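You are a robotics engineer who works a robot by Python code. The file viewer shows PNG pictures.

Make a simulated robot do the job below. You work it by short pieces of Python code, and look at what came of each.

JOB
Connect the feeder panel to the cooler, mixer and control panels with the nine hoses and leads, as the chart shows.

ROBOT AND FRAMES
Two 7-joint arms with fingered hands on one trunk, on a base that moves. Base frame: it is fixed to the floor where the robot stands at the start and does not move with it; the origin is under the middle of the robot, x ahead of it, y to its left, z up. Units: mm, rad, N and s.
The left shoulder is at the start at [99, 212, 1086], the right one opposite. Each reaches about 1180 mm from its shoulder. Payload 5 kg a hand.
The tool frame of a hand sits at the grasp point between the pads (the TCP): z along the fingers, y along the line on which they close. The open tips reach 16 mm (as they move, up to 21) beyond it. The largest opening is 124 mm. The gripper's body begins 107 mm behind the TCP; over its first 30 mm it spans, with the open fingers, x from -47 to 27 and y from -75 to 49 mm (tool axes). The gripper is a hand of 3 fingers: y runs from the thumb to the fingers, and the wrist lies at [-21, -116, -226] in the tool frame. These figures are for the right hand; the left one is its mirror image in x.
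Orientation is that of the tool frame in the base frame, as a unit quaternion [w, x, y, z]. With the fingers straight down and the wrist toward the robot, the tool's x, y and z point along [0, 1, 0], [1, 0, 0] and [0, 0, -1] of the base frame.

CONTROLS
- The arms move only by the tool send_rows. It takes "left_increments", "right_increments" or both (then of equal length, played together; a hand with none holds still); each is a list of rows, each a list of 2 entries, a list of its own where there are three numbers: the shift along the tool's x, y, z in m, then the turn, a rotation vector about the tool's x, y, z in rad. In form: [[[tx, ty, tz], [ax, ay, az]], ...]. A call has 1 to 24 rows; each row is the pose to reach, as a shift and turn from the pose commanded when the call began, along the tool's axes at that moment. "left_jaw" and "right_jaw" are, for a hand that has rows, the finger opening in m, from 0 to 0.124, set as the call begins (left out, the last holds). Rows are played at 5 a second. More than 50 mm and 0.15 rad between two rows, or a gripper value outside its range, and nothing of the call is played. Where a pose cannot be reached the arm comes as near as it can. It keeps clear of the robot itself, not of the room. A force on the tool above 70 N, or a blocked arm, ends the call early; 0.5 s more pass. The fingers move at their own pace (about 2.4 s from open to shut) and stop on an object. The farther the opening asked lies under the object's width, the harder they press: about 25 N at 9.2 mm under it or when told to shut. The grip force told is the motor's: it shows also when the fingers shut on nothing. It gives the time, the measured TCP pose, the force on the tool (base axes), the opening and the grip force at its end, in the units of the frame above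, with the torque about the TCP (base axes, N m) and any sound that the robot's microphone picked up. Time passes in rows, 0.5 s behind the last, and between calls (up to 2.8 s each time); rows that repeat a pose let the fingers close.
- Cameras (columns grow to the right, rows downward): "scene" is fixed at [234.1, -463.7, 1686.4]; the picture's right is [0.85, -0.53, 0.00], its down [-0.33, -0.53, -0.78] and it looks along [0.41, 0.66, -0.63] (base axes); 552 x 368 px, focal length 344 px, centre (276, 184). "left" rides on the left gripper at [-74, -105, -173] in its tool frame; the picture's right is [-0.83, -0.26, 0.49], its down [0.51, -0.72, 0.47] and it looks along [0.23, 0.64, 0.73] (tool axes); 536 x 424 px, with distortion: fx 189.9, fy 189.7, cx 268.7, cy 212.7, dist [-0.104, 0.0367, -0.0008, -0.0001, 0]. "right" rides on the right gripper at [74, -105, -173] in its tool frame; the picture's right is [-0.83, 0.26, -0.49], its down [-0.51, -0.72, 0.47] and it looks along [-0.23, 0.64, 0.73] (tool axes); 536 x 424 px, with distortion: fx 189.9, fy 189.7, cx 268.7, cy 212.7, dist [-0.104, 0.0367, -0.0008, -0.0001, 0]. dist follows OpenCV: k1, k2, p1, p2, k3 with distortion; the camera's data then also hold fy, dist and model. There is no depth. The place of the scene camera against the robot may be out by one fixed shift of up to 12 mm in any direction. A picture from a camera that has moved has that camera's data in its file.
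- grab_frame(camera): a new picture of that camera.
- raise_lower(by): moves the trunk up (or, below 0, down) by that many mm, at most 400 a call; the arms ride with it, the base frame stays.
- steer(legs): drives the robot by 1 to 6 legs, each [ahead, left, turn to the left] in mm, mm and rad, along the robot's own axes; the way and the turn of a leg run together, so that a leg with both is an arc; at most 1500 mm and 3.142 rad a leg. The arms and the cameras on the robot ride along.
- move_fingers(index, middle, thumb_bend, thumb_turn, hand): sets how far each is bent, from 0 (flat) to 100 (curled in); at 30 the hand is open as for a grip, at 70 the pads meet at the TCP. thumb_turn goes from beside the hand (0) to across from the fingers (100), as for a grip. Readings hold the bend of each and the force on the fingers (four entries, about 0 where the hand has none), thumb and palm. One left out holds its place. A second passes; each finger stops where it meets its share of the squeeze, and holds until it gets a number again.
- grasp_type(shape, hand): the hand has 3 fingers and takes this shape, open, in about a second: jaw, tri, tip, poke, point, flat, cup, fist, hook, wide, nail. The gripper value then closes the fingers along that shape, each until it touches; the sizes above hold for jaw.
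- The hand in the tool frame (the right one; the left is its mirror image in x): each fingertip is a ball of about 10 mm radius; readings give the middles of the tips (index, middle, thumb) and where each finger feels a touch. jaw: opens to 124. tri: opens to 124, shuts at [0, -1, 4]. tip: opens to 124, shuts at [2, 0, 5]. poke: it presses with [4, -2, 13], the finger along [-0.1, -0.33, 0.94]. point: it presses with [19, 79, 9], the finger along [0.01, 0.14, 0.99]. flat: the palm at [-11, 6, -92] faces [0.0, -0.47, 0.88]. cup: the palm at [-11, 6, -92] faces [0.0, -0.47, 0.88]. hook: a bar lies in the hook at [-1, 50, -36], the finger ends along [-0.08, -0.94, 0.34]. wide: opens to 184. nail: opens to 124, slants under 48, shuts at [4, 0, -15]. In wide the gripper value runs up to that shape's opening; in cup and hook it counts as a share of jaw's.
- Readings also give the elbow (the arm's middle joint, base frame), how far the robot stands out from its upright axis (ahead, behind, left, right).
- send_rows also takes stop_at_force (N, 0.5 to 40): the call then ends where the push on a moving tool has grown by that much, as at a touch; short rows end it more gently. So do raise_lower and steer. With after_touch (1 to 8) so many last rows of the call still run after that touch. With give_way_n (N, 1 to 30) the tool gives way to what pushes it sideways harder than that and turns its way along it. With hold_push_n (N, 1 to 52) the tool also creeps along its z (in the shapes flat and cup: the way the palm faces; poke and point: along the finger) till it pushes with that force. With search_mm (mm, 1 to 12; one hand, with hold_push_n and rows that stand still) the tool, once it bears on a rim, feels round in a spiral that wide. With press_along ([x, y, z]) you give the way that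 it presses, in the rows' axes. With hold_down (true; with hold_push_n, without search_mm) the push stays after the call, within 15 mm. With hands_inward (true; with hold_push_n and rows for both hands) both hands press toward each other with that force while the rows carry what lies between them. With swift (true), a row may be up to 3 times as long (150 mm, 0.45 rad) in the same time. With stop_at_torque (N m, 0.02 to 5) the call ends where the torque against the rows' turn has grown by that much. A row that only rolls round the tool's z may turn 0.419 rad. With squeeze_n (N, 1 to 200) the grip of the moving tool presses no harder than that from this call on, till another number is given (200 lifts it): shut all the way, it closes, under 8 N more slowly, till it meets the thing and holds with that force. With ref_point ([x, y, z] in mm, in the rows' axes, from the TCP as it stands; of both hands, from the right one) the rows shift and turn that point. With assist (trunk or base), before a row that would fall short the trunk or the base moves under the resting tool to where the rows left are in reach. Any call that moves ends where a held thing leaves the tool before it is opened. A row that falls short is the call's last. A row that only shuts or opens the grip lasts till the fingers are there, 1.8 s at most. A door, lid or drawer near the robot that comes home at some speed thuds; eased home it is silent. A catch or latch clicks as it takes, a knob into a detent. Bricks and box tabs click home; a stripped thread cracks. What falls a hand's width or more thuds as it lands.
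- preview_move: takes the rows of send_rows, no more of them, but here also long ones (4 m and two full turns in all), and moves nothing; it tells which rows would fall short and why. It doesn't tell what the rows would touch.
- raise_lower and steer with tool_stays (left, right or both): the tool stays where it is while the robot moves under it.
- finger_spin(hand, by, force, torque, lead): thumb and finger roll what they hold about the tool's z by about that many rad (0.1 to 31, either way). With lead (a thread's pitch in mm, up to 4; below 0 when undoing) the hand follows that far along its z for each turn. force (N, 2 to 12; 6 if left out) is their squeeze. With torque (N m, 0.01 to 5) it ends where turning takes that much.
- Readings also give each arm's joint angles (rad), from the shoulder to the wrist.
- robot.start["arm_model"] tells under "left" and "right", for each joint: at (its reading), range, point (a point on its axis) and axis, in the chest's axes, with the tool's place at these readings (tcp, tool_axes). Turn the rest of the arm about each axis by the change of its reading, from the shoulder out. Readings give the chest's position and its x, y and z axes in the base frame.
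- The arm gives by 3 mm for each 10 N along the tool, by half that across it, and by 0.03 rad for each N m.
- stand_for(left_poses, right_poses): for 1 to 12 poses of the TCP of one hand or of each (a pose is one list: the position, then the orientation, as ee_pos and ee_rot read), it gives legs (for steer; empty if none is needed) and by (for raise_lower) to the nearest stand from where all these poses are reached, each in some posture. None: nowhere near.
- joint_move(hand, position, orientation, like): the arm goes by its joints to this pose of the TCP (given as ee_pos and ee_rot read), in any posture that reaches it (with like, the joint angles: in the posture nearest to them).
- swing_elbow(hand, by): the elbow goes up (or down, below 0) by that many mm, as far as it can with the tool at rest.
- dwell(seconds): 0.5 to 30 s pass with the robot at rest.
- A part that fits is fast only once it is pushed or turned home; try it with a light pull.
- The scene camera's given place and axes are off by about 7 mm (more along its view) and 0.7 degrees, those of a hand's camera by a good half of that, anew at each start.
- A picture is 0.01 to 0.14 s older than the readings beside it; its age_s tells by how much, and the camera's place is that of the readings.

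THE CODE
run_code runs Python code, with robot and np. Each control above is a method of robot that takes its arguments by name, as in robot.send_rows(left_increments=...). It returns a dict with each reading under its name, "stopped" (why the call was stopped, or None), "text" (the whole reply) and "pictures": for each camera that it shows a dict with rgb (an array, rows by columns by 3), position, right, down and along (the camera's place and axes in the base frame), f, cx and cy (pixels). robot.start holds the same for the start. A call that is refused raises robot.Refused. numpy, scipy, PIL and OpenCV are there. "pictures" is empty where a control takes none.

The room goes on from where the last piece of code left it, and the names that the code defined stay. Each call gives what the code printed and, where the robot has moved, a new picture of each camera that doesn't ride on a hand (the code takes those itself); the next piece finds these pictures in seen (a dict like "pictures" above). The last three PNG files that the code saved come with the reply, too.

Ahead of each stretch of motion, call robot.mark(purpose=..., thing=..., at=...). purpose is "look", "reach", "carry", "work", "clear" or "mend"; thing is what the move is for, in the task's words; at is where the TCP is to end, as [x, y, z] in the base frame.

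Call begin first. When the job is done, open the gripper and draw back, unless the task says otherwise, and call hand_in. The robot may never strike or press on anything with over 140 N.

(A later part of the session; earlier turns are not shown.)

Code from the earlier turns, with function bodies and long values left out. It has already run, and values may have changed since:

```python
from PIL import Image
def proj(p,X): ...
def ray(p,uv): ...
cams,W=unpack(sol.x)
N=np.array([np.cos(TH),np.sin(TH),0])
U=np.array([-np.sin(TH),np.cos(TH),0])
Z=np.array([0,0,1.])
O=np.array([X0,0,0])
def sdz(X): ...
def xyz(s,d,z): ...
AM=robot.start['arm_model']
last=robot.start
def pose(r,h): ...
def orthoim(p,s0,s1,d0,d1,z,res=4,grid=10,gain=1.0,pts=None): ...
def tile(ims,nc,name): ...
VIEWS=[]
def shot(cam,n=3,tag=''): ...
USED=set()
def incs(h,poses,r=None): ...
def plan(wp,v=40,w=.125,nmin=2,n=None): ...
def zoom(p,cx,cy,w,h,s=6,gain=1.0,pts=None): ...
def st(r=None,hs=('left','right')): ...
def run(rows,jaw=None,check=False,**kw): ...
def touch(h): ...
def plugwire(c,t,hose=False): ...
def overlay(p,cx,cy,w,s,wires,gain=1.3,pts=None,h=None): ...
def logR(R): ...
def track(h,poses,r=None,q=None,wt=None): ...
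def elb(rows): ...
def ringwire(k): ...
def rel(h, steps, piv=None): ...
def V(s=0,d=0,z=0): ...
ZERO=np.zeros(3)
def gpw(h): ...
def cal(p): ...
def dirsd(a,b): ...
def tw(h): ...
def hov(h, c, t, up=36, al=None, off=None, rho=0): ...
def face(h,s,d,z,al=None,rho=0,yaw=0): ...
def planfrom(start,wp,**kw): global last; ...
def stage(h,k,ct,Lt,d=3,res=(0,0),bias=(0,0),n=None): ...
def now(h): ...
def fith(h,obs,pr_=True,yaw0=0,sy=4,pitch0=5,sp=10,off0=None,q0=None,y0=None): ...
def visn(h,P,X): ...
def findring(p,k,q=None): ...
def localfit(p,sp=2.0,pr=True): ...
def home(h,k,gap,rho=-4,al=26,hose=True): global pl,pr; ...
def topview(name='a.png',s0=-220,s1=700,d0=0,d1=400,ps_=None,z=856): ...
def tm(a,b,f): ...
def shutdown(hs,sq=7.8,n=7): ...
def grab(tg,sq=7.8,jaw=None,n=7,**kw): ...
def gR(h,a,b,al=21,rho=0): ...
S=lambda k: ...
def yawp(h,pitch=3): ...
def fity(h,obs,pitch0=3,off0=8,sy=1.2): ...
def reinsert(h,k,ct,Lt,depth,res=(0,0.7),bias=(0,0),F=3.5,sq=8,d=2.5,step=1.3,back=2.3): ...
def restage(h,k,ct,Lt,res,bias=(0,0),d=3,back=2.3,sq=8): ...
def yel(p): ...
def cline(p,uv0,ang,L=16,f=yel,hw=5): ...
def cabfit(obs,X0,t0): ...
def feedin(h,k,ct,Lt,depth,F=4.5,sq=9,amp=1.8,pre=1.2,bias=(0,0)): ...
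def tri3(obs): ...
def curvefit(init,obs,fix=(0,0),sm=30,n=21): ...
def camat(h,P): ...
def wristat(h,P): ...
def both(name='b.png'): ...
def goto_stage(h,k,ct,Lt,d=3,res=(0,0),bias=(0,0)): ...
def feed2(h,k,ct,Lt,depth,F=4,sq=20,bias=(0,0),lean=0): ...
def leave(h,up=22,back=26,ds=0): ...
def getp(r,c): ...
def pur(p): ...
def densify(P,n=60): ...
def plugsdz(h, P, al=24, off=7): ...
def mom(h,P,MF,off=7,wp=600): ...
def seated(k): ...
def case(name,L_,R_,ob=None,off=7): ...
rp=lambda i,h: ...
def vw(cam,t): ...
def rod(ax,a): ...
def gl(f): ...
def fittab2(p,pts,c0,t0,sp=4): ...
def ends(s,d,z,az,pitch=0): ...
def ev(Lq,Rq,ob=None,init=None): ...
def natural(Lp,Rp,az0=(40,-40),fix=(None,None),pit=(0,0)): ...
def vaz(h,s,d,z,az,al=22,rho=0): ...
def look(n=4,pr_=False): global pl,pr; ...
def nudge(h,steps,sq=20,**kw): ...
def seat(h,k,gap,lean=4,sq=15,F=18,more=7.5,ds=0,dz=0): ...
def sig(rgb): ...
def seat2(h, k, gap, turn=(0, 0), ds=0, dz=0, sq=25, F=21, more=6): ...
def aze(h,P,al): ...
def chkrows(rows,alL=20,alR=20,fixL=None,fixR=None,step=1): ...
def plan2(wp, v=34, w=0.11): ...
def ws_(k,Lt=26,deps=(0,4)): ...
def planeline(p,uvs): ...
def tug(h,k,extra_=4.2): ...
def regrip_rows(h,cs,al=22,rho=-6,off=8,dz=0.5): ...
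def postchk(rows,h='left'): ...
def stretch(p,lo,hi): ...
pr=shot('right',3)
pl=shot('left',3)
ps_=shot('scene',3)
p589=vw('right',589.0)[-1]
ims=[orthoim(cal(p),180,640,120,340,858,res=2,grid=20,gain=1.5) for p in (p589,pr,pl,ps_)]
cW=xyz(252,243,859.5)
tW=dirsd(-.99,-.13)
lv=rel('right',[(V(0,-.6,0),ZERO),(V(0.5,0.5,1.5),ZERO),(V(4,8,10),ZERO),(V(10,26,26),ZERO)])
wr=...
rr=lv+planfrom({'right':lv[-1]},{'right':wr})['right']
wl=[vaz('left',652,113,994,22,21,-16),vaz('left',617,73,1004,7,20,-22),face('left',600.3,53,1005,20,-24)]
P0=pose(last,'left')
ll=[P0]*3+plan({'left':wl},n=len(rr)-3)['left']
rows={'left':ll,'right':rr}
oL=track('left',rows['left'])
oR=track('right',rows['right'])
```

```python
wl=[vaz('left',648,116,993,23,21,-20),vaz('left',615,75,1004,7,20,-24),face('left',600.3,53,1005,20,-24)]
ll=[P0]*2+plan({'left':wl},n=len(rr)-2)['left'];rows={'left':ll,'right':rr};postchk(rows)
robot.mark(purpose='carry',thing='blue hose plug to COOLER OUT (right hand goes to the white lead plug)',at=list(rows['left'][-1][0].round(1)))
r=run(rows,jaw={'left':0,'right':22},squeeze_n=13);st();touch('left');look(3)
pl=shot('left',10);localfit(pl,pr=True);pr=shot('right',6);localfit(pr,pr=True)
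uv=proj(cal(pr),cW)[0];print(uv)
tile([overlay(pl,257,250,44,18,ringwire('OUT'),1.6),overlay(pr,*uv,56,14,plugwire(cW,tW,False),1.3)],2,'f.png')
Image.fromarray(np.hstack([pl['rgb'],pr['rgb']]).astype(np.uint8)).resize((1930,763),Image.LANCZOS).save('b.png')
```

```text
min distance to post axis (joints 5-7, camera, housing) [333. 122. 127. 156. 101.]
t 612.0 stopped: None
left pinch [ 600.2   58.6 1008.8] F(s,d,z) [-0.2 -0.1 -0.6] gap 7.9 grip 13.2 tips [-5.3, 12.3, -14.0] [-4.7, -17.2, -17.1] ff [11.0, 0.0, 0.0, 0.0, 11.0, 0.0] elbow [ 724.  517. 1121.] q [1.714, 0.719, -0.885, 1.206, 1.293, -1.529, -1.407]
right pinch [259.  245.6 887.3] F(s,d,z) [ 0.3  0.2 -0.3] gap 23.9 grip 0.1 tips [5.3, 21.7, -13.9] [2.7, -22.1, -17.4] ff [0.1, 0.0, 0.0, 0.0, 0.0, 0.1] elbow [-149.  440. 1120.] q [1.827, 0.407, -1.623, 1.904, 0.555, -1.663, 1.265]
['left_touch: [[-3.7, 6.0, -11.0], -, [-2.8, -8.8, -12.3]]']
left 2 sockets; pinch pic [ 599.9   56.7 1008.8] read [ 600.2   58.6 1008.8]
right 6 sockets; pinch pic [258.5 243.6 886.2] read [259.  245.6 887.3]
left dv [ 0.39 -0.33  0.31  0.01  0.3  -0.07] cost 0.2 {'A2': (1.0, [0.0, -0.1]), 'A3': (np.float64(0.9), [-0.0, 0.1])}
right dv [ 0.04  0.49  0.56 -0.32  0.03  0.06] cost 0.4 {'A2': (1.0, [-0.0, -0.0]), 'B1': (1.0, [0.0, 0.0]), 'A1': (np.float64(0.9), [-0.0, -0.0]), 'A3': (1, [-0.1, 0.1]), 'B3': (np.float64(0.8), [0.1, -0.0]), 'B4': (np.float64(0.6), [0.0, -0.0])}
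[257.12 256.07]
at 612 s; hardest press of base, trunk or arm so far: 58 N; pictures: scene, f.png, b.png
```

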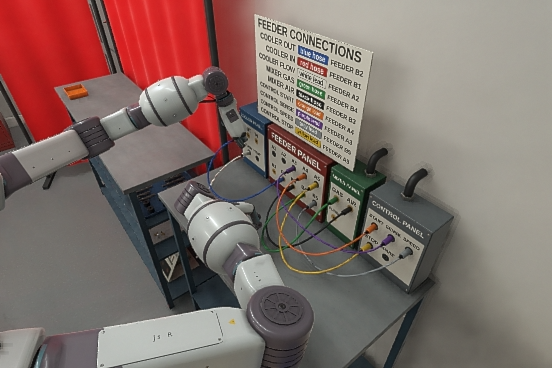

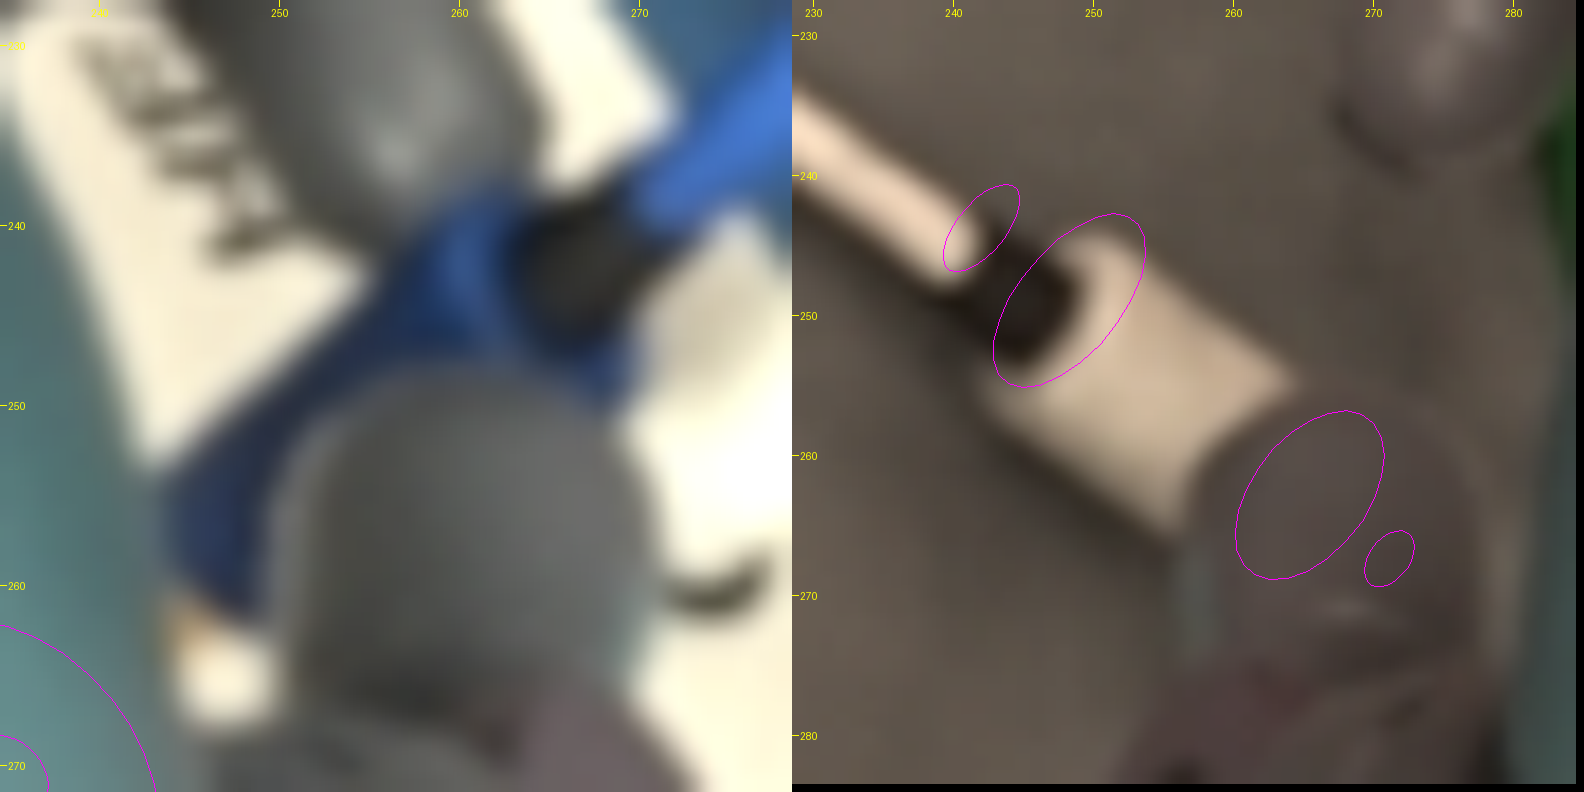

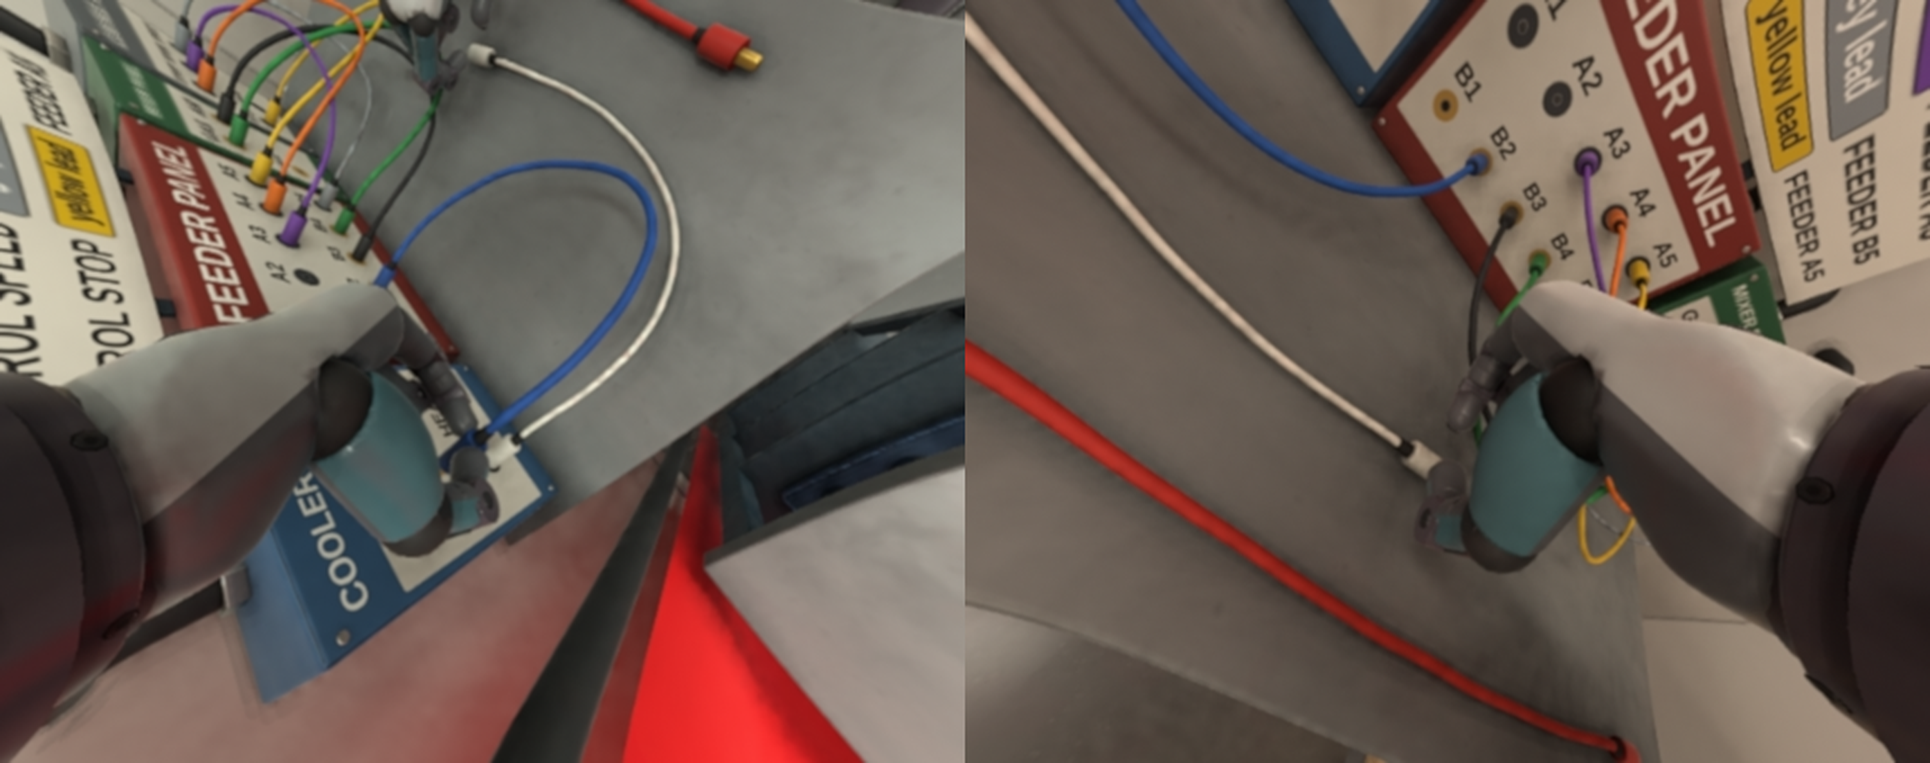

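```python
print(last['text'][-900:]);print(np.array(AM['left']['range']).round(2).tolist())
p,R=pose(last,'left');print('pos err',sdz(O+p-rows['left'][-1][0]).round(1),'rot err',np.degrees(sdz(O+logR(R@rows['left'][-1][1].T))).round(2))
for d_,z_ in ((50,1003),(35,1003),(22,1003)):
    P=face('left',600.3,d_,z_,20,-24);t=robot.preview_move(left_increments=incs('left',[P]))['text'];print(d_,t[:400]);print(track('left',[P])[0][0].round(2))
```

```text
ight_ee_rot: [0.154, 0.615, 0.769, -0.079]
right_wrist_force: [-0.2, 0.3, -0.3]
right_wrist_torque: [-0.02, 0.01, 0.0]
right_finger_gap: 23.9
right_grasp_force: 0.1
right_shape: nail
right_bend: [72.0, 93.0, 50.0, 100.0]
right_finger forces: [0.1, 0.0, 0.0, 0.0, 0.0, 0.1]
right_fingertips: [[5.3, 21.7, -13.9], [-13.4, -3.8, -56.5], [2.7, -22.1, -17.4]]
right_joint angles: [1.827, 0.407, -1.623, 1.904, 0.555, -1.663, 1.265]
right_elbow: [390.4, -193.4, 1120.5]
left joints allow a turn about the tool's z of: [1.92, -3.84]
right joints allow a turn about the tool's z of: [1.571, -4.189]
trunk travel left (down, up): [-423.0, 141.0]
robot x, y, heading: [-162.5, 115.3, 0.104]
stands out: [927.0, 262.0, 599.0, 438.0]
chest position: [-103.7, 125.5, 1238.6]
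chest axes: [[0.8779, 0.0923, -0.4698], [-0.1045, 0.9945, 0.0], [0.4672, 0.0492, 0.8828]]
hardest press of base, trunk or arm so far: 58 N
[[-1.15, 2.97], [-0.4, 2.57], [-2.57, 2.57], [0.03, 2.51], [-2.86, 2.86], [-2.01, 2.01], [-3.0, 3.0]]
pos err [0.3 4.5 4.2] rot err [-0.43  0.03 -0.1 ]
50 every row is in reach
left fingertips at the last pose, as now bent (base frame): [[703.0, 578.0, 993.0], [703.0, 567.0, 1054.0], [702.0, 604.0, 1008.0]]
[ 1.72  0.7  -0.89  1.17  1.29 -1.52 -1.42]
35 every row is in reach
left fingertips at the last pose, as now bent (base frame): [[718.0, 579.0, 993.0], [718.0, 568.0, 1054.0], [716.0, 606.0, 1008.0]]
[ 1.74  0.67 -0.9   1.11  1.28 -1.52 -1.45]
22 every row is in reach
left fingertips at the last pose, as now bent (base frame): [[731.0, 581.0, 993.0], [731.0, 570.0, 1054.0], [729.0, 607.0, 1008.0]]
[ 1.76  0.64 -0.9   1.04  1.27 -1.51 -1.48]
at 612 s; hardest press of base, trunk or arm so far: 58 N; pictures: scene
```

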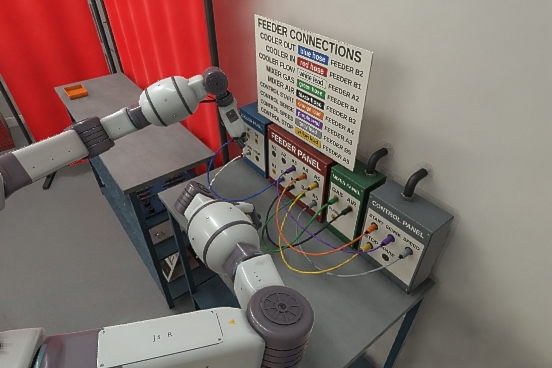

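```python
def onplane(p,uv,d=-1.0):
    q=cal(p);r_=ray(q,np.array(uv,float));o=q['position'];k=(sdz(o)[1]-d)/(r_@N);return o+k*r_
def blob(p,uv,rad=3.5):
    g=p['rgb'].astype(float);g=g[...,0]+g[...,1];u,v=np.meshgrid(np.arange(g.shape[1]),np.arange(g.shape[0]));c=np.array(uv,float)
    for i in range(3):
        m=(u-c[0])**2+(v-c[1])**2<rad**2;ring=((u-c[0])**2+(v-c[1])**2<(rad+1.5)**2)&~m;w=np.abs(g-np.median(g[ring]))*m;w=np.minimum(w,np.percentile(w[m],70));c=np.array([(w*u).sum(),(w*v).sum()])/w.sum()
    return c
pF=vw('left',573.7)[-1]
ims=[]
for p,uvs in ((p589,[(192.2,83.9),(263.3,167.8),(419.4,76)]),(pF,[(296,279)]),(pl,[(303.5,272),(259,206),(190.5,354)])):
    for uv_ in uvs:
        c=blob(p,uv_);print(p['cam'],p['read']['t'],c.round(1),sdz(onplane(p,c)).round(1));ims.append(zoom(p,*c,16,16,15,1.5))
tile(ims,7,'o.png')
tile([overlay(pl,*proj(cal(pl),W[k])[0],30,20,ringwire(k),1.2) for k in ('FLOW','B2','B3')],3,'f.png')
```

```text
right 589.0 [192.6  83.1] [649.9  -1.  864.3]
right 589.0 [262.9 167. ] [495.6  -1.  864.6]
right 589.0 [419.3  75.2] [ 494.9   -1.  1089.6]
left 573.7 [295.7 278. ] [649.8  -1.  863.1]
left 612.0 [305.2 270.7] [649.6  -1.  864. ]
left 612.0 [259.7 205.9] [498.7  -1.  862. ]
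left 612.0 [189.9 354.3] [ 650.    -1.  1088.6]
at 612 s; hardest press of base, trunk or arm so far: 58 N; pictures: o.png, f.png
```

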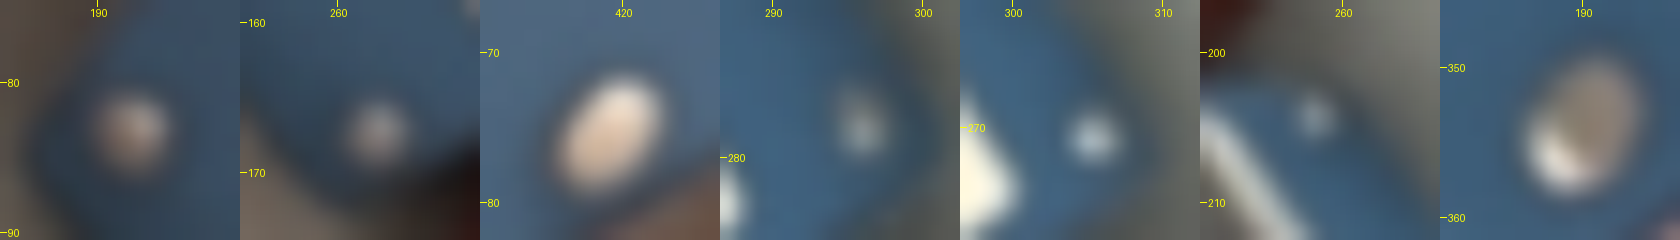

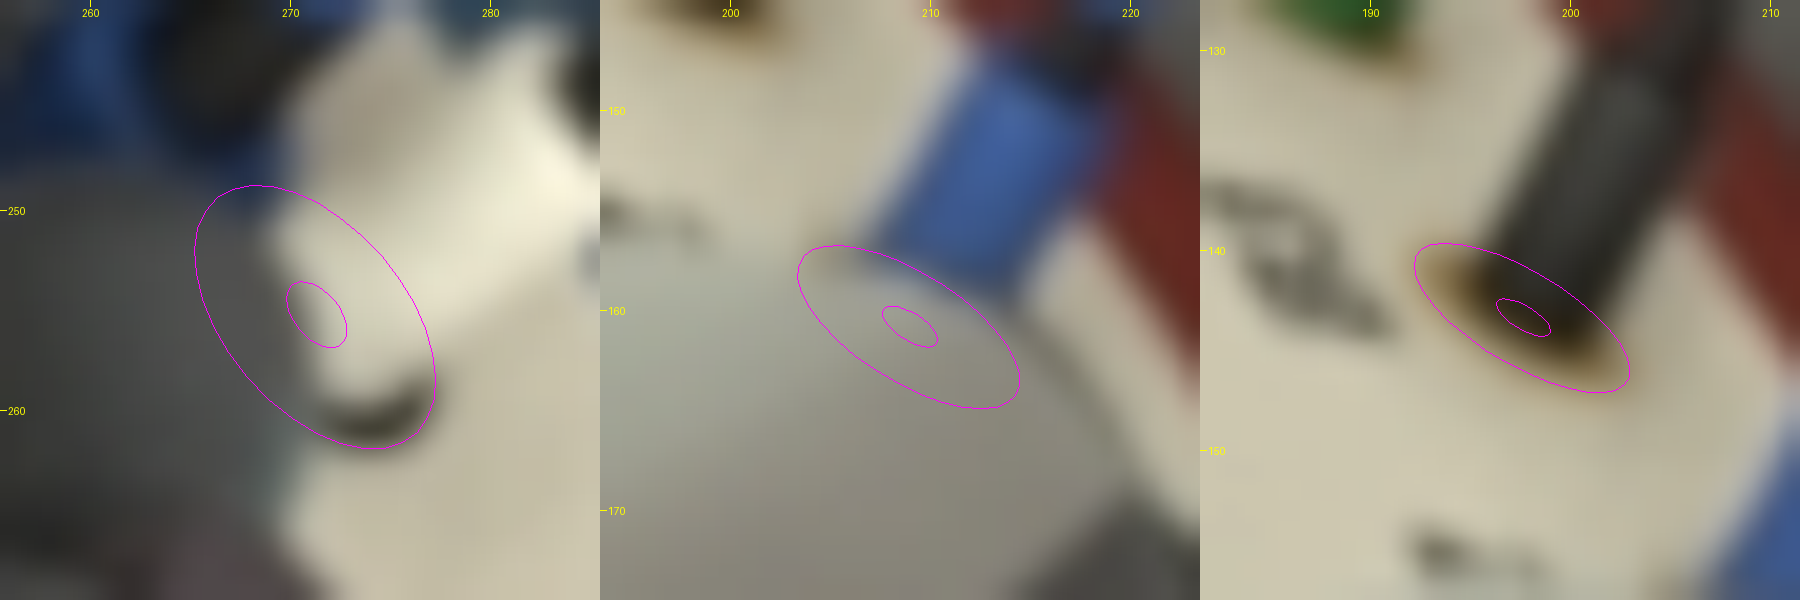

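```python
ptsL=[('edge',(254.6,242.9)),('edge',(243.6,253.0)),('F',(245.8,261.0)),('F',(248.0,262.6)),('R',(270.4,247.5)),('R',(269.0,250.5)),(-25,(271.8,238.4))]
ct=fity('left',[(pl,ptsL)],0,9)
ct=fith('left',[(pl,ptsL)],yaw0=yawp('left',0)*.7,sy=1.3,pitch0=1,sp=4,off0=9)
tile([overlay(pl,257,250,44,18,plugwire(*ct,True)+ringwire('OUT'),1.1),zoom(pl,257,250,44,44,18,1.1)],2,'f.png')
```

```text
yaw prior -1.0
left pitch,yaw,off,dy,dz [ 5.46 -1.23  8.84 -0.65 -1.83] bias [0.07 0.14] cost 3.8 
  tip(27) [ 600.84   20.49 1007.45] +- [0.57 0.78 1.04] dir(s,z) deg [-1.22  5.68] tool c,t [ 2.27 -2.18 -8.33] [ 0.97 -0.02  0.25]
left pitch,yaw,off,dy,dz [ 4.94 -0.95  8.83 -0.7  -1.75] bias [0.07 0.15] cost 4.3 
  tip(27) [ 600.84   20.53 1007.2 ] +- [0.58 0.78 1.02] dir(s,z) deg [-1.27  5.09] tool c,t [ 2.21 -2.2  -8.37] [ 0.97 -0.02  0.26]
at 612 s; hardest press of base, trunk or arm so far: 58 N; pictures: f.png
```

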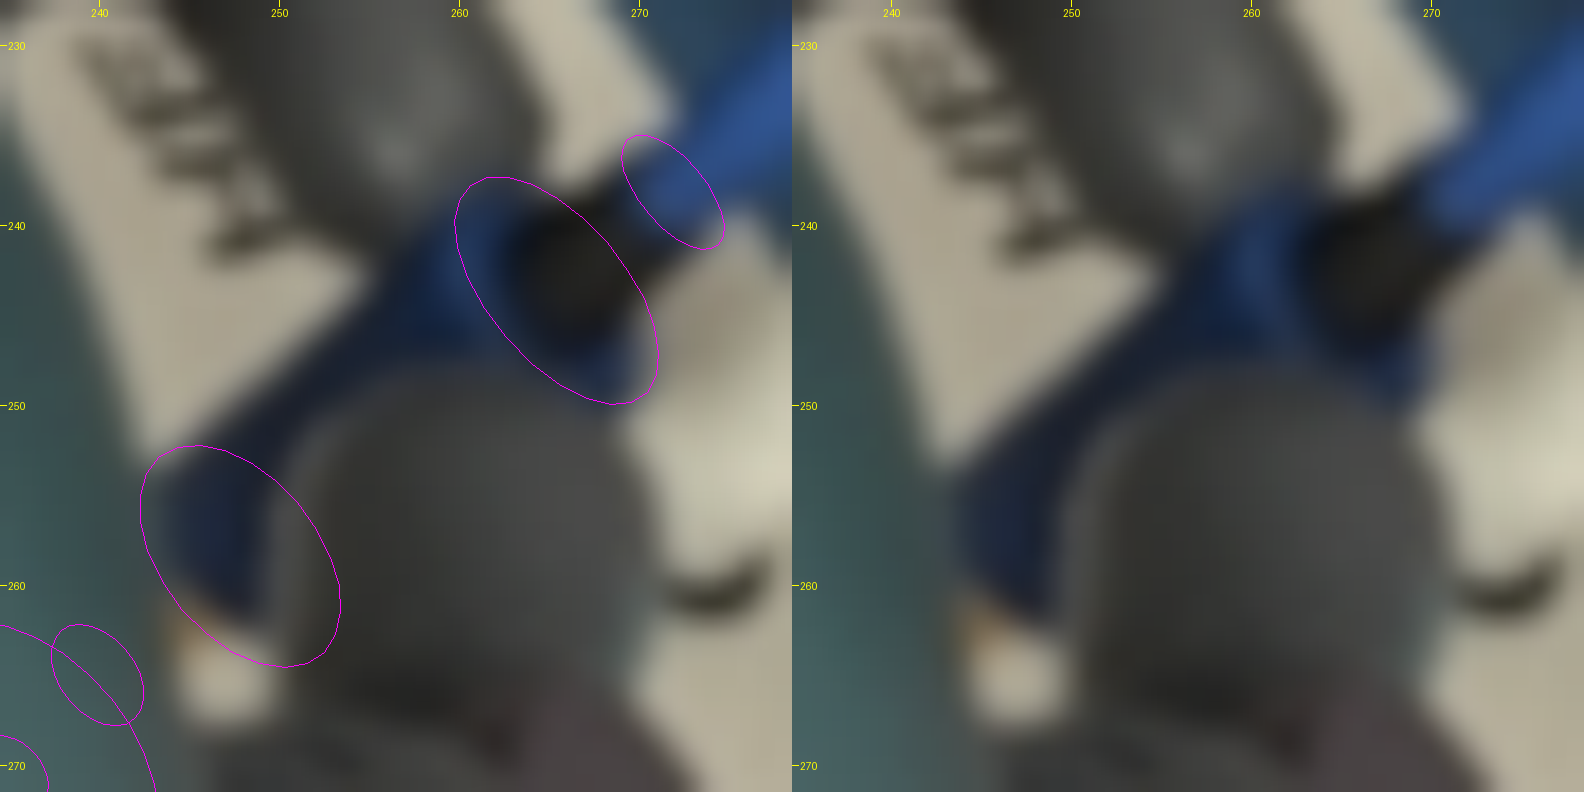

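```python
s_,pv=stage('left','OUT',ct,31,4,(-0.5,1.2));postchk({'left':rel('left',s_,pv)})
goto_stage('left','OUT',ct,31,4,(-0.5,1.2))
pl=shot('left',6);localfit(pl,pr=True);c,t=now('left');print(sdz(c+31*t))
tile([overlay(pl,257,250,44,18,plugwire(*now('left'),True)+ringwire('OUT')+ringwire('FLOW'),1.1),overlay(pl,285,255,44,18,ringwire('FLOW'),1.1)],2,'f.png')
```

```text
left shift [ -0.5 -12.5  -5.2] turn 4.0
min distance to post axis (joints 5-7, camera, housing) [316. 114. 124. 143. 135.]
left shift [ -0.5 -12.5  -5.2] turn 4.0
t 612.8 stopped: None
left pinch [ 598.7   45.  1004.3] F(s,d,z) [-0.2  0.4 -1.4] gap 7.9 grip 12.7 tips [-5.3, 12.3, -14.0] [-4.7, -17.2, -17.1] ff [11.2, 0.0, 0.1, 0.0, 10.9, 0.0] elbow [ 703.  496. 1132.] q [1.758, 0.658, -0.902, 1.077, 1.297, -1.578, -1.431]
left 2 sockets; pinch pic [ 599.1   44.2 1005.6] read [ 598.7   45.  1004.3]
right 6 sockets; pinch pic [258.6 243.8 886.4] read [259.1 245.6 887.4]
tip [ 600.6    4.3 1001.6] socket [ 600.3    0.  1002.3] [-0.2  1.2]
left dv [-0.28 -0.35 -0.06  0.07 -0.12 -0.04] cost 0.1 {'A2': (1.0, [-0.0, -0.0]), 'A3': (np.float64(0.9), [0.0, 0.0])}
[ 600.58    4.28 1001.62]
at 613 s; hardest press of base, trunk or arm so far: 58 N; pictures: scene, f.png
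```

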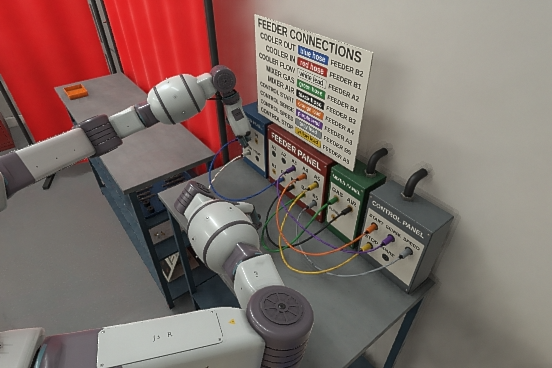

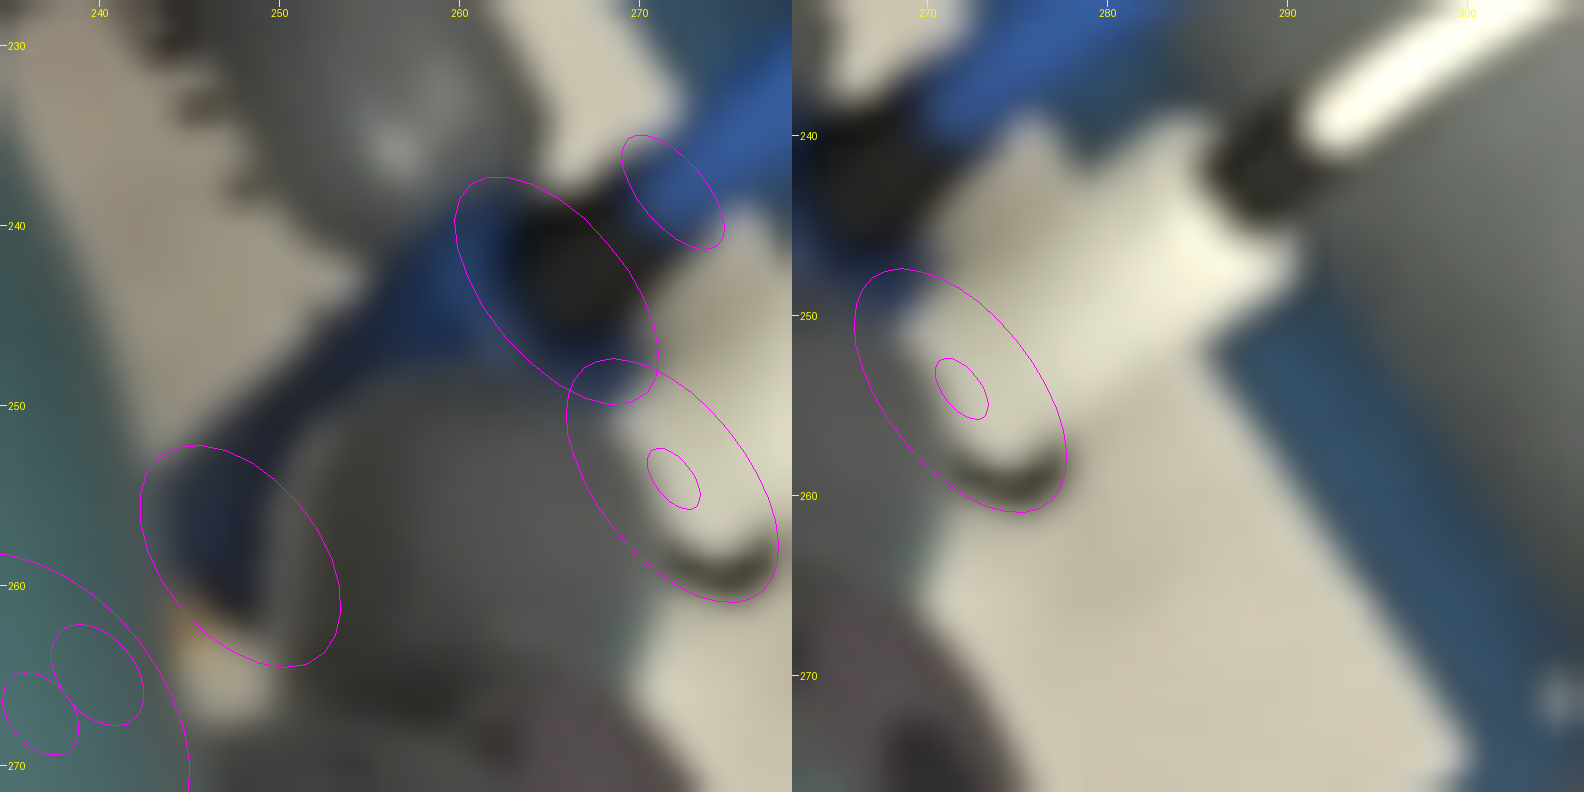

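```python
r=feed2('left','OUT',now('left'),31,11,F=4,sq=15)
pl=shot('left',6);localfit(pl,pr=False)
tile([overlay(pl,257,250,44,18,plugwire(*now('left'),True)+ringwire('OUT'),1.3),zoom(pl,257,250,44,44,18,1.3)],2,'f.png')
```

```text
tip [ 600.6    4.3 1001.6] shift [-0.3  0.   0.7]
housing [ 590.   11. 1186.]
>> stopped in row 6 (left hand): the force on the tool changed by as much as was asked; the commanded pose now lies on the row's line, as far along as the tool got
t 614.5 stopped: stopped in row 6 (left hand): the force on the tool changed by as much as was asked; the commanded pose now lies on the row's line, as far along as the tool got
left pinch [ 598.9   41.2 1006.2] F(s,d,z) [-0.3  0.4 -0.2] gap 7.7 grip 14.7 tips [-5.3, 12.3, -14.0] [-4.7, -17.2, -17.1] ff [11.9, 0.0, 0.1, 0.0, 11.8, 0.0] elbow [ 697.  494. 1133.] q [1.765, 0.649, -0.902, 1.059, 1.292, -1.576, -1.44]
['left_touch: [[-3.8, 6.8, -11.2], -, [-2.5, -9.0, -11.0]]']
[[592.0, 38.9, 998.9], [606.3, 37.4, 1005.5]]
left 2 sockets; pinch pic [ 598.3   39.7 1006.7] read [ 598.9   41.2 1006.2]
right 6 sockets; pinch pic [258.5 243.7 886.3] read [258.9 245.7 887.4]
tip if unslipped [ 599.8   -0.3 1002.9]
at 615 s; hardest press of base, trunk or arm so far: 58 N; pictures: scene, f.png
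```

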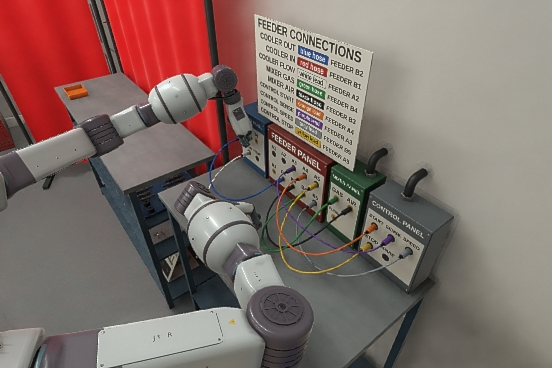

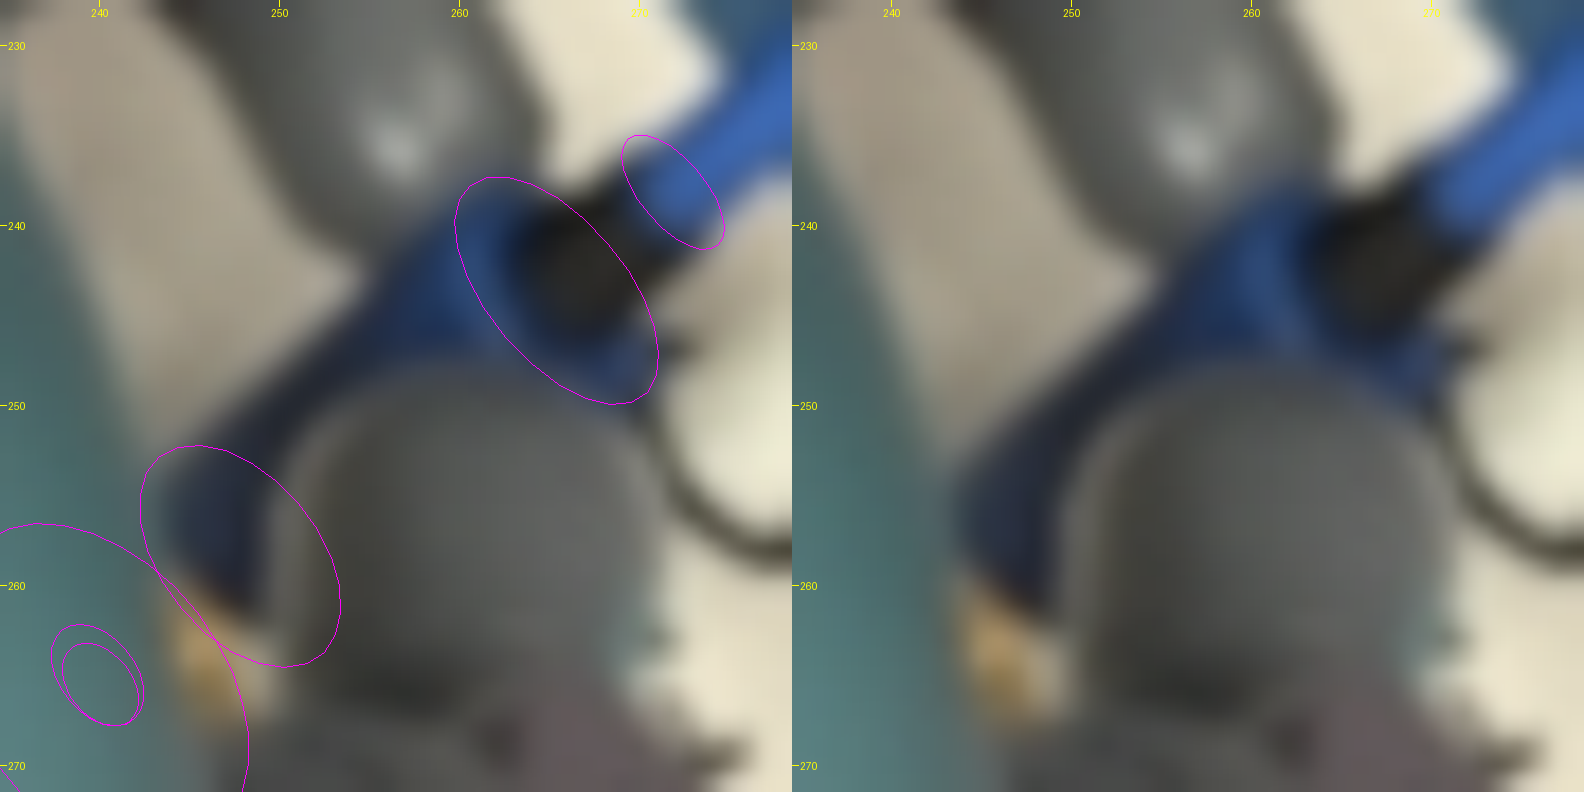

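```python
pl=shot('left',12);localfit(pl,pr=False)
ys=[];
for v in VIEWS:
    r_=v.get('read')
    if r_ and v['cam']=='left' and r_['t']>470 and r_.get('left_grasp_force',0)>3 and 6.5<r_['left_finger_gap']<11.5:
        T=np.array(r_['left_fingertips']);ys.append(tuple((T[0]-T[2]).round(1)))
ys=np.array(sorted(set(ys)));e=ys.mean(0);print(len(ys),e,np.degrees(np.arctan(-(e[0]*.94+e[2]*.34)/e[1])))
ptsL=[('edge',(254.7,242.9)),('edge',(243.8,252.8)),('F',(245.8,260.8)),('F',(248.0,262.4)),('R',(270.6,247.3)),('R',(269.1,250.3)),(-25,(271.9,238.2))]
for y0 in (0,1.2,2.4,3.6):
    c,t=fith('left',[(pl,ptsL)],yaw0=y0,sy=.5,pitch0=2,sp=8,off0=9);print('   tip',sdz(c+31*t).round(1))
```

```text
20 [-3.15 29.05  2.35] 4.266250713636911
left pitch,yaw,off,dy,dz [ 4.69 -0.22  8.88 -0.76 -1.56] bias [0.06 0.17] cost 4.9 
  tip(27) [ 599.39    3.67 1002.1 ] +- [0.52 0.76 0.96] dir(s,z) deg [-0.89  0.83] tool c,t [ 2.15 -1.88 -8.03] [ 0.96 -0.    0.26]
   tip [ 599.3   -0.3 1002.2]
left pitch,yaw,off,dy,dz [ 3.85  0.83  8.86 -0.87 -1.42] bias [0.05 0.21] cost 6.3 
  tip(27) [ 599.08    3.79 1001.59] +- [0.52 0.77 0.96] dir(s,z) deg [-1.51 -0.36] tool c,t [ 2.06 -1.88 -8.11] [0.96 0.01 0.28]
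   tip [ 599.    -0.2 1001.6]
left pitch,yaw,off,dy,dz [ 3.02  1.85  8.8  -0.98 -1.27] bias [0.04 0.24] cost 8.5 
  tip(27) [ 598.78    3.94 1001.1 ] +- [0.52 0.78 0.96] dir(s,z) deg [-2.11 -1.54] tool c,t [ 1.95 -1.89 -8.22] [0.96 0.03 0.29]
   tip [ 598.6   -0.1 1001. ]
left pitch,yaw,off,dy,dz [ 2.22  2.86  8.72 -1.09 -1.12] bias [0.03 0.28] cost 11.6 
  tip(27) [ 598.48    4.13 1000.65] +- [0.52 0.8  0.96] dir(s,z) deg [-2.71 -2.68] tool c,t [ 1.82 -1.91 -8.33] [0.95 0.05 0.3 ]
   tip [ 598.3    0.1 1000.5]
at 615 s; hardest press of base, trunk or arm so far: 58 N; pictures: none, as the robot has not moved
```

```python
def refeed(h,k,ct,Lt,depth,res=(0,0),F=4,sq=15,back=1.6):
    s_,pv=stage(h,k,ct,Lt,back,res,n=2);dl,dr=s_[-1];b=np.array([dl@U,-(dl@N),dl@Z])
    n=int(np.ceil((back+depth)/1.4));steps=[(V(b[0]*.4,b[1],b[2]*.4),dr*.4),(dl,dr)]+[(dl+N*(back+depth)*i/n,dr) for i in range(1,n+1)]
    rows={h:rel(h,steps,pv)};robot.mark(purpose='work',thing=f'plug into {k}',at=list(rows[h][-1][0].round(1)))
    r=run(rows,jaw={h:0},squeeze_n=sq,stop_at_force=F);st(hs=[h]);touch(h);look(8);c,t=now(h);print('tip if unslipped',sdz(c+Lt*t).round(1));return r
ct=fith('left',[(pl,ptsL)],yaw0=2.6,sy=.5,pitch0=2,sp=8,off0=9)
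r=refeed('left','OUT',ct,31,11,res=(-0.5,0.3))
pl=shot('left',6);localfit(pl,pr=False)
tile([overlay(pl,257,250,44,18,plugwire(*now('left'),True)+ringwire('OUT'),1.3),zoom(pl,257,250,44,44,18,1.3)],2,'f.png')
```

```text
left pitch,yaw,off,dy,dz [ 2.89  2.02  8.79 -1.   -1.24] bias [0.03 0.25] cost 9.0 
  tip(27) [ 598.73    3.97 1001.03] +- [0.52 0.79 0.96] dir(s,z) deg [-2.21 -1.73] tool c,t [ 1.93 -1.9  -8.24] [0.96 0.04 0.29]
left shift [1.7 1.6 1.4] turn 2.7
>> stopped in row 10 (left hand): the force on the tool changed by as much as was asked; the commanded pose now lies on the row's line, as far along as the tool got
t 617.0 stopped: stopped in row 10 (left hand): the force on the tool changed by as much as was asked; the commanded pose now lies on the row's line, as far along as the tool got
left pinch [ 599.7   34.1 1006.7] F(s,d,z) [0.7 0.  0.3] gap 7.7 grip 14.7 tips [-5.3, 12.3, -14.0] [-4.7, -17.2, -17.1] ff [11.3, 0.0, 0.0, 0.0, 11.9, 0.1] elbow [ 700.  494. 1132.] q [1.758, 0.651, -0.899, 1.068, 1.271, -1.545, -1.422]
['left_touch: [[-5.6, 5.4, -10.7], -, [-3.1, -9.0, -10.0]]']
left 4 sockets; pinch pic [ 598.4   33.2 1006.1] read [ 599.7   34.1 1006.7]
right 6 sockets; pinch pic [258.5 243.6 886.3] read [259.  245.6 887.3]
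tip if unslipped [ 599.6   -6.6 1001.6]
at 617 s; hardest press of base, trunk or arm so far: 58 N; pictures: scene, f.png
```

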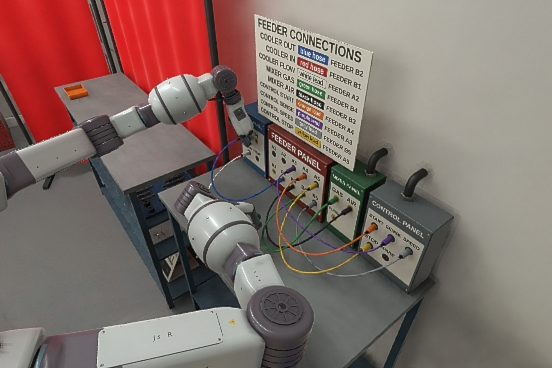

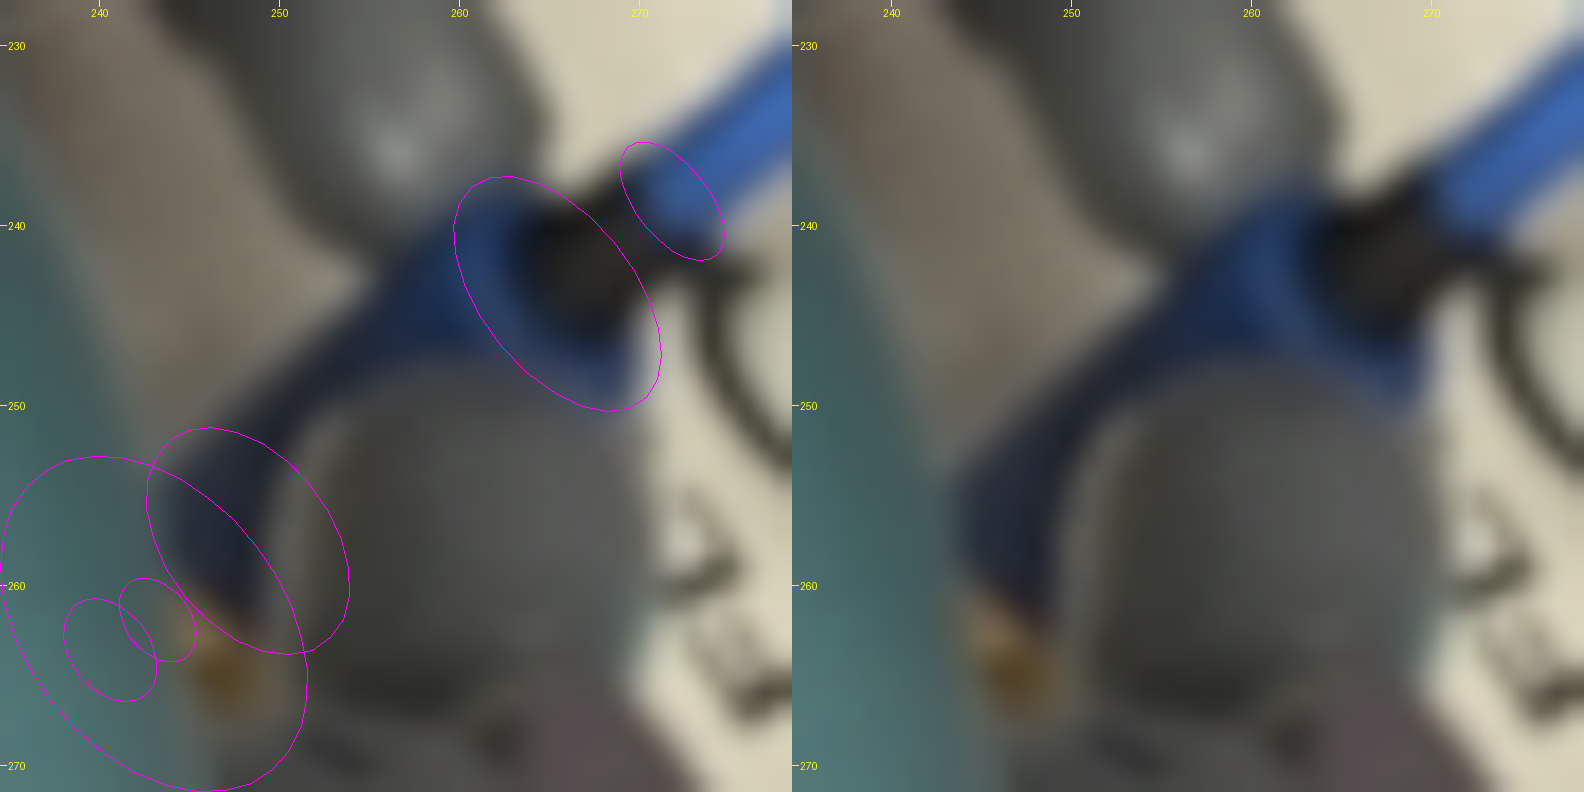

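```python
def seat3(h,k,gap,lean=2.5,sq=23,F=20,more=5,ds=0,dz=0):
    ax=pose(last,h)[1][:,1];ax=-ax*np.sign(ax@U);n=int(np.ceil((gap+more)/1.6))
    steps=[(V(ds*min(1,i/2),-1.6*i,dz*min(1,i/2)),ax*np.radians(min(i,4)*lean/4)) for i in range(1,n+1)]
    robot.mark(purpose='work',thing=f'press plug home in {k}',at=list((pose(last,h)[0]+gap*N).round(1)))
    r=run({h:rel(h,steps,gpw(h))},jaw={h:0},squeeze_n=sq,stop_at_force=F);st(hs=[h]);touch(h);print(sdz(O+np.array(r[h+'_wrist_torque'])).round(2),tw(h).round(1).tolist());return 'snap' in r['text']
ok=seat3('left','OUT',9.4,lean=2.5,sq=22,F=20,more=5,ds=.4,dz=0)
print(ok)
pl=shot('left',6);localfit(pl,pr=False)
tile([overlay(pl,257,250,44,18,plugwire(*now('left'),True)+ringwire('OUT'),1.3),zoom(pl,257,250,44,44,18,1.3)],2,'f.png')
```

```text
>> heard: snap
t 619.3 stopped: None
left pinch [ 599.4   25.2 1006.1] F(s,d,z) [-0.3 10.3  0.7] gap 6.2 grip 22.0 tips [-8.7, 12.2, -13.1] [-4.3, -16.5, -17.0] ff [20.3, 1.5, 0.1, 0.0, 20.3, 0.0] elbow [ 695.  496. 1129.] q [1.758, 0.646, -0.894, 1.058, 1.258, -1.511, -1.452]
['left_touch: [[-6.8, 6.3, -11.0], [25.9, 30.8, -34.4], [-3.7, -9.2, -9.8]]']
[-0.13  0.03 -0.02] [[593.3, 23.9, 999.1], [557.8, 0.6, 1019.6], [607.5, 20.9, 1005.4]]
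True
at 619 s; hardest press of base, trunk or arm so far: 58 N; pictures: scene, f.png
```

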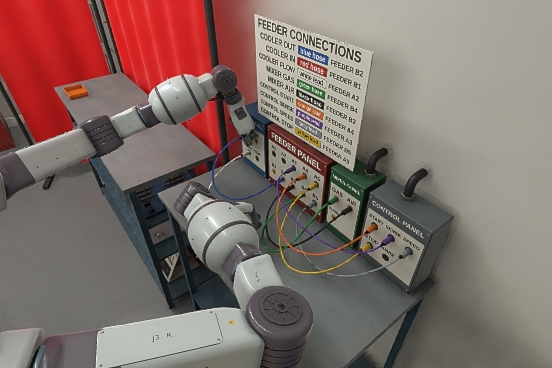

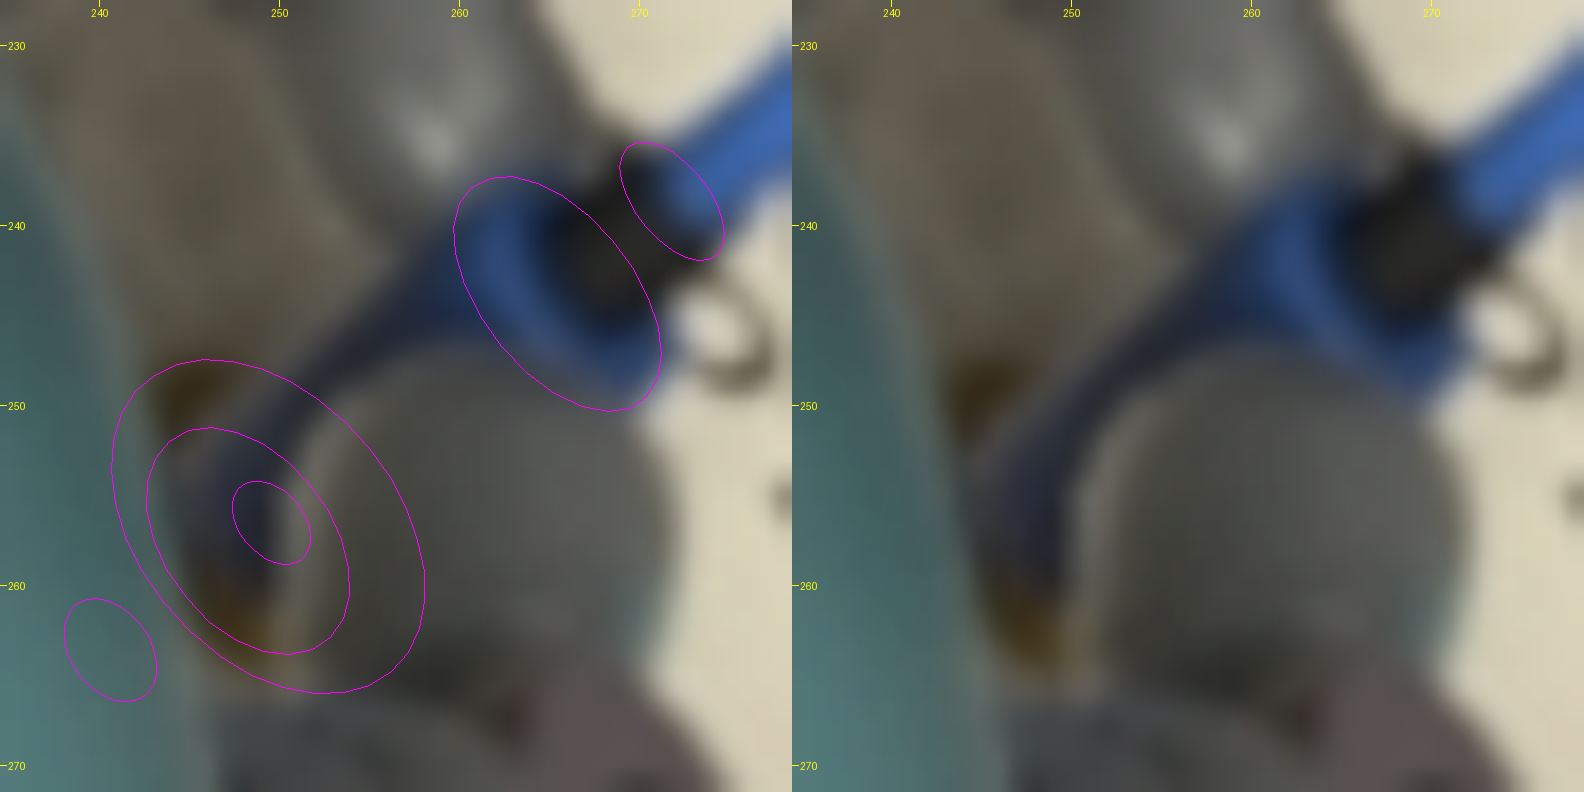

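```python
r=tug('left','OUT');touch('left');USED.add('OUT')
FIL=1;HL_=15
pr=shot('right',8);localfit(pr,pr=True)
uv=proj(cal(pr),cW)[0];print(uv)
tile([zoom(pr,255,253,44,44,20,1.3),zoom(pr,280,240,160,160,5.5 if False else 5,1.6)],2,'f.png')
```

```text
t 620.2 stopped: None
left pinch [ 599.5   26.5 1006.8] F(s,d,z) [ 1.4 -6.5  4. ] gap 5.7 grip 22.2 tips [-8.7, 12.2, -13.1] [-3.5, -16.3, -16.4] ff [19.1, 0.0, 0.0, 0.0, 21.1, 0.1] elbow [ 701.  496. 1130.] q [1.751, 0.654, -0.888, 1.077, 1.258, -1.511, -1.44]
['left_touch: [[-6.1, 6.5, -10.6], -, [-2.2, -8.6, -8.6]]']
right dv [ 0.69 -1.38  1.23  0.3   0.48 -0.03] cost 0.8 {'A2': (1.0, [-0.0, 0.0]), 'B1': (1.0, [0.1, 0.0]), 'A1': (np.float64(0.9), [-0.0, -0.0]), 'A3': (np.float64(1.0), [-0.1, 0.0]), 'B3': (np.float64(0.8), [0.1, -0.0]), 'B4': (np.float64(0.7), [-0.0, -0.1])}
[257.17 255.91]
at 620 s; hardest press of base, trunk or arm so far: 58 N; pictures: scene, f.png
```

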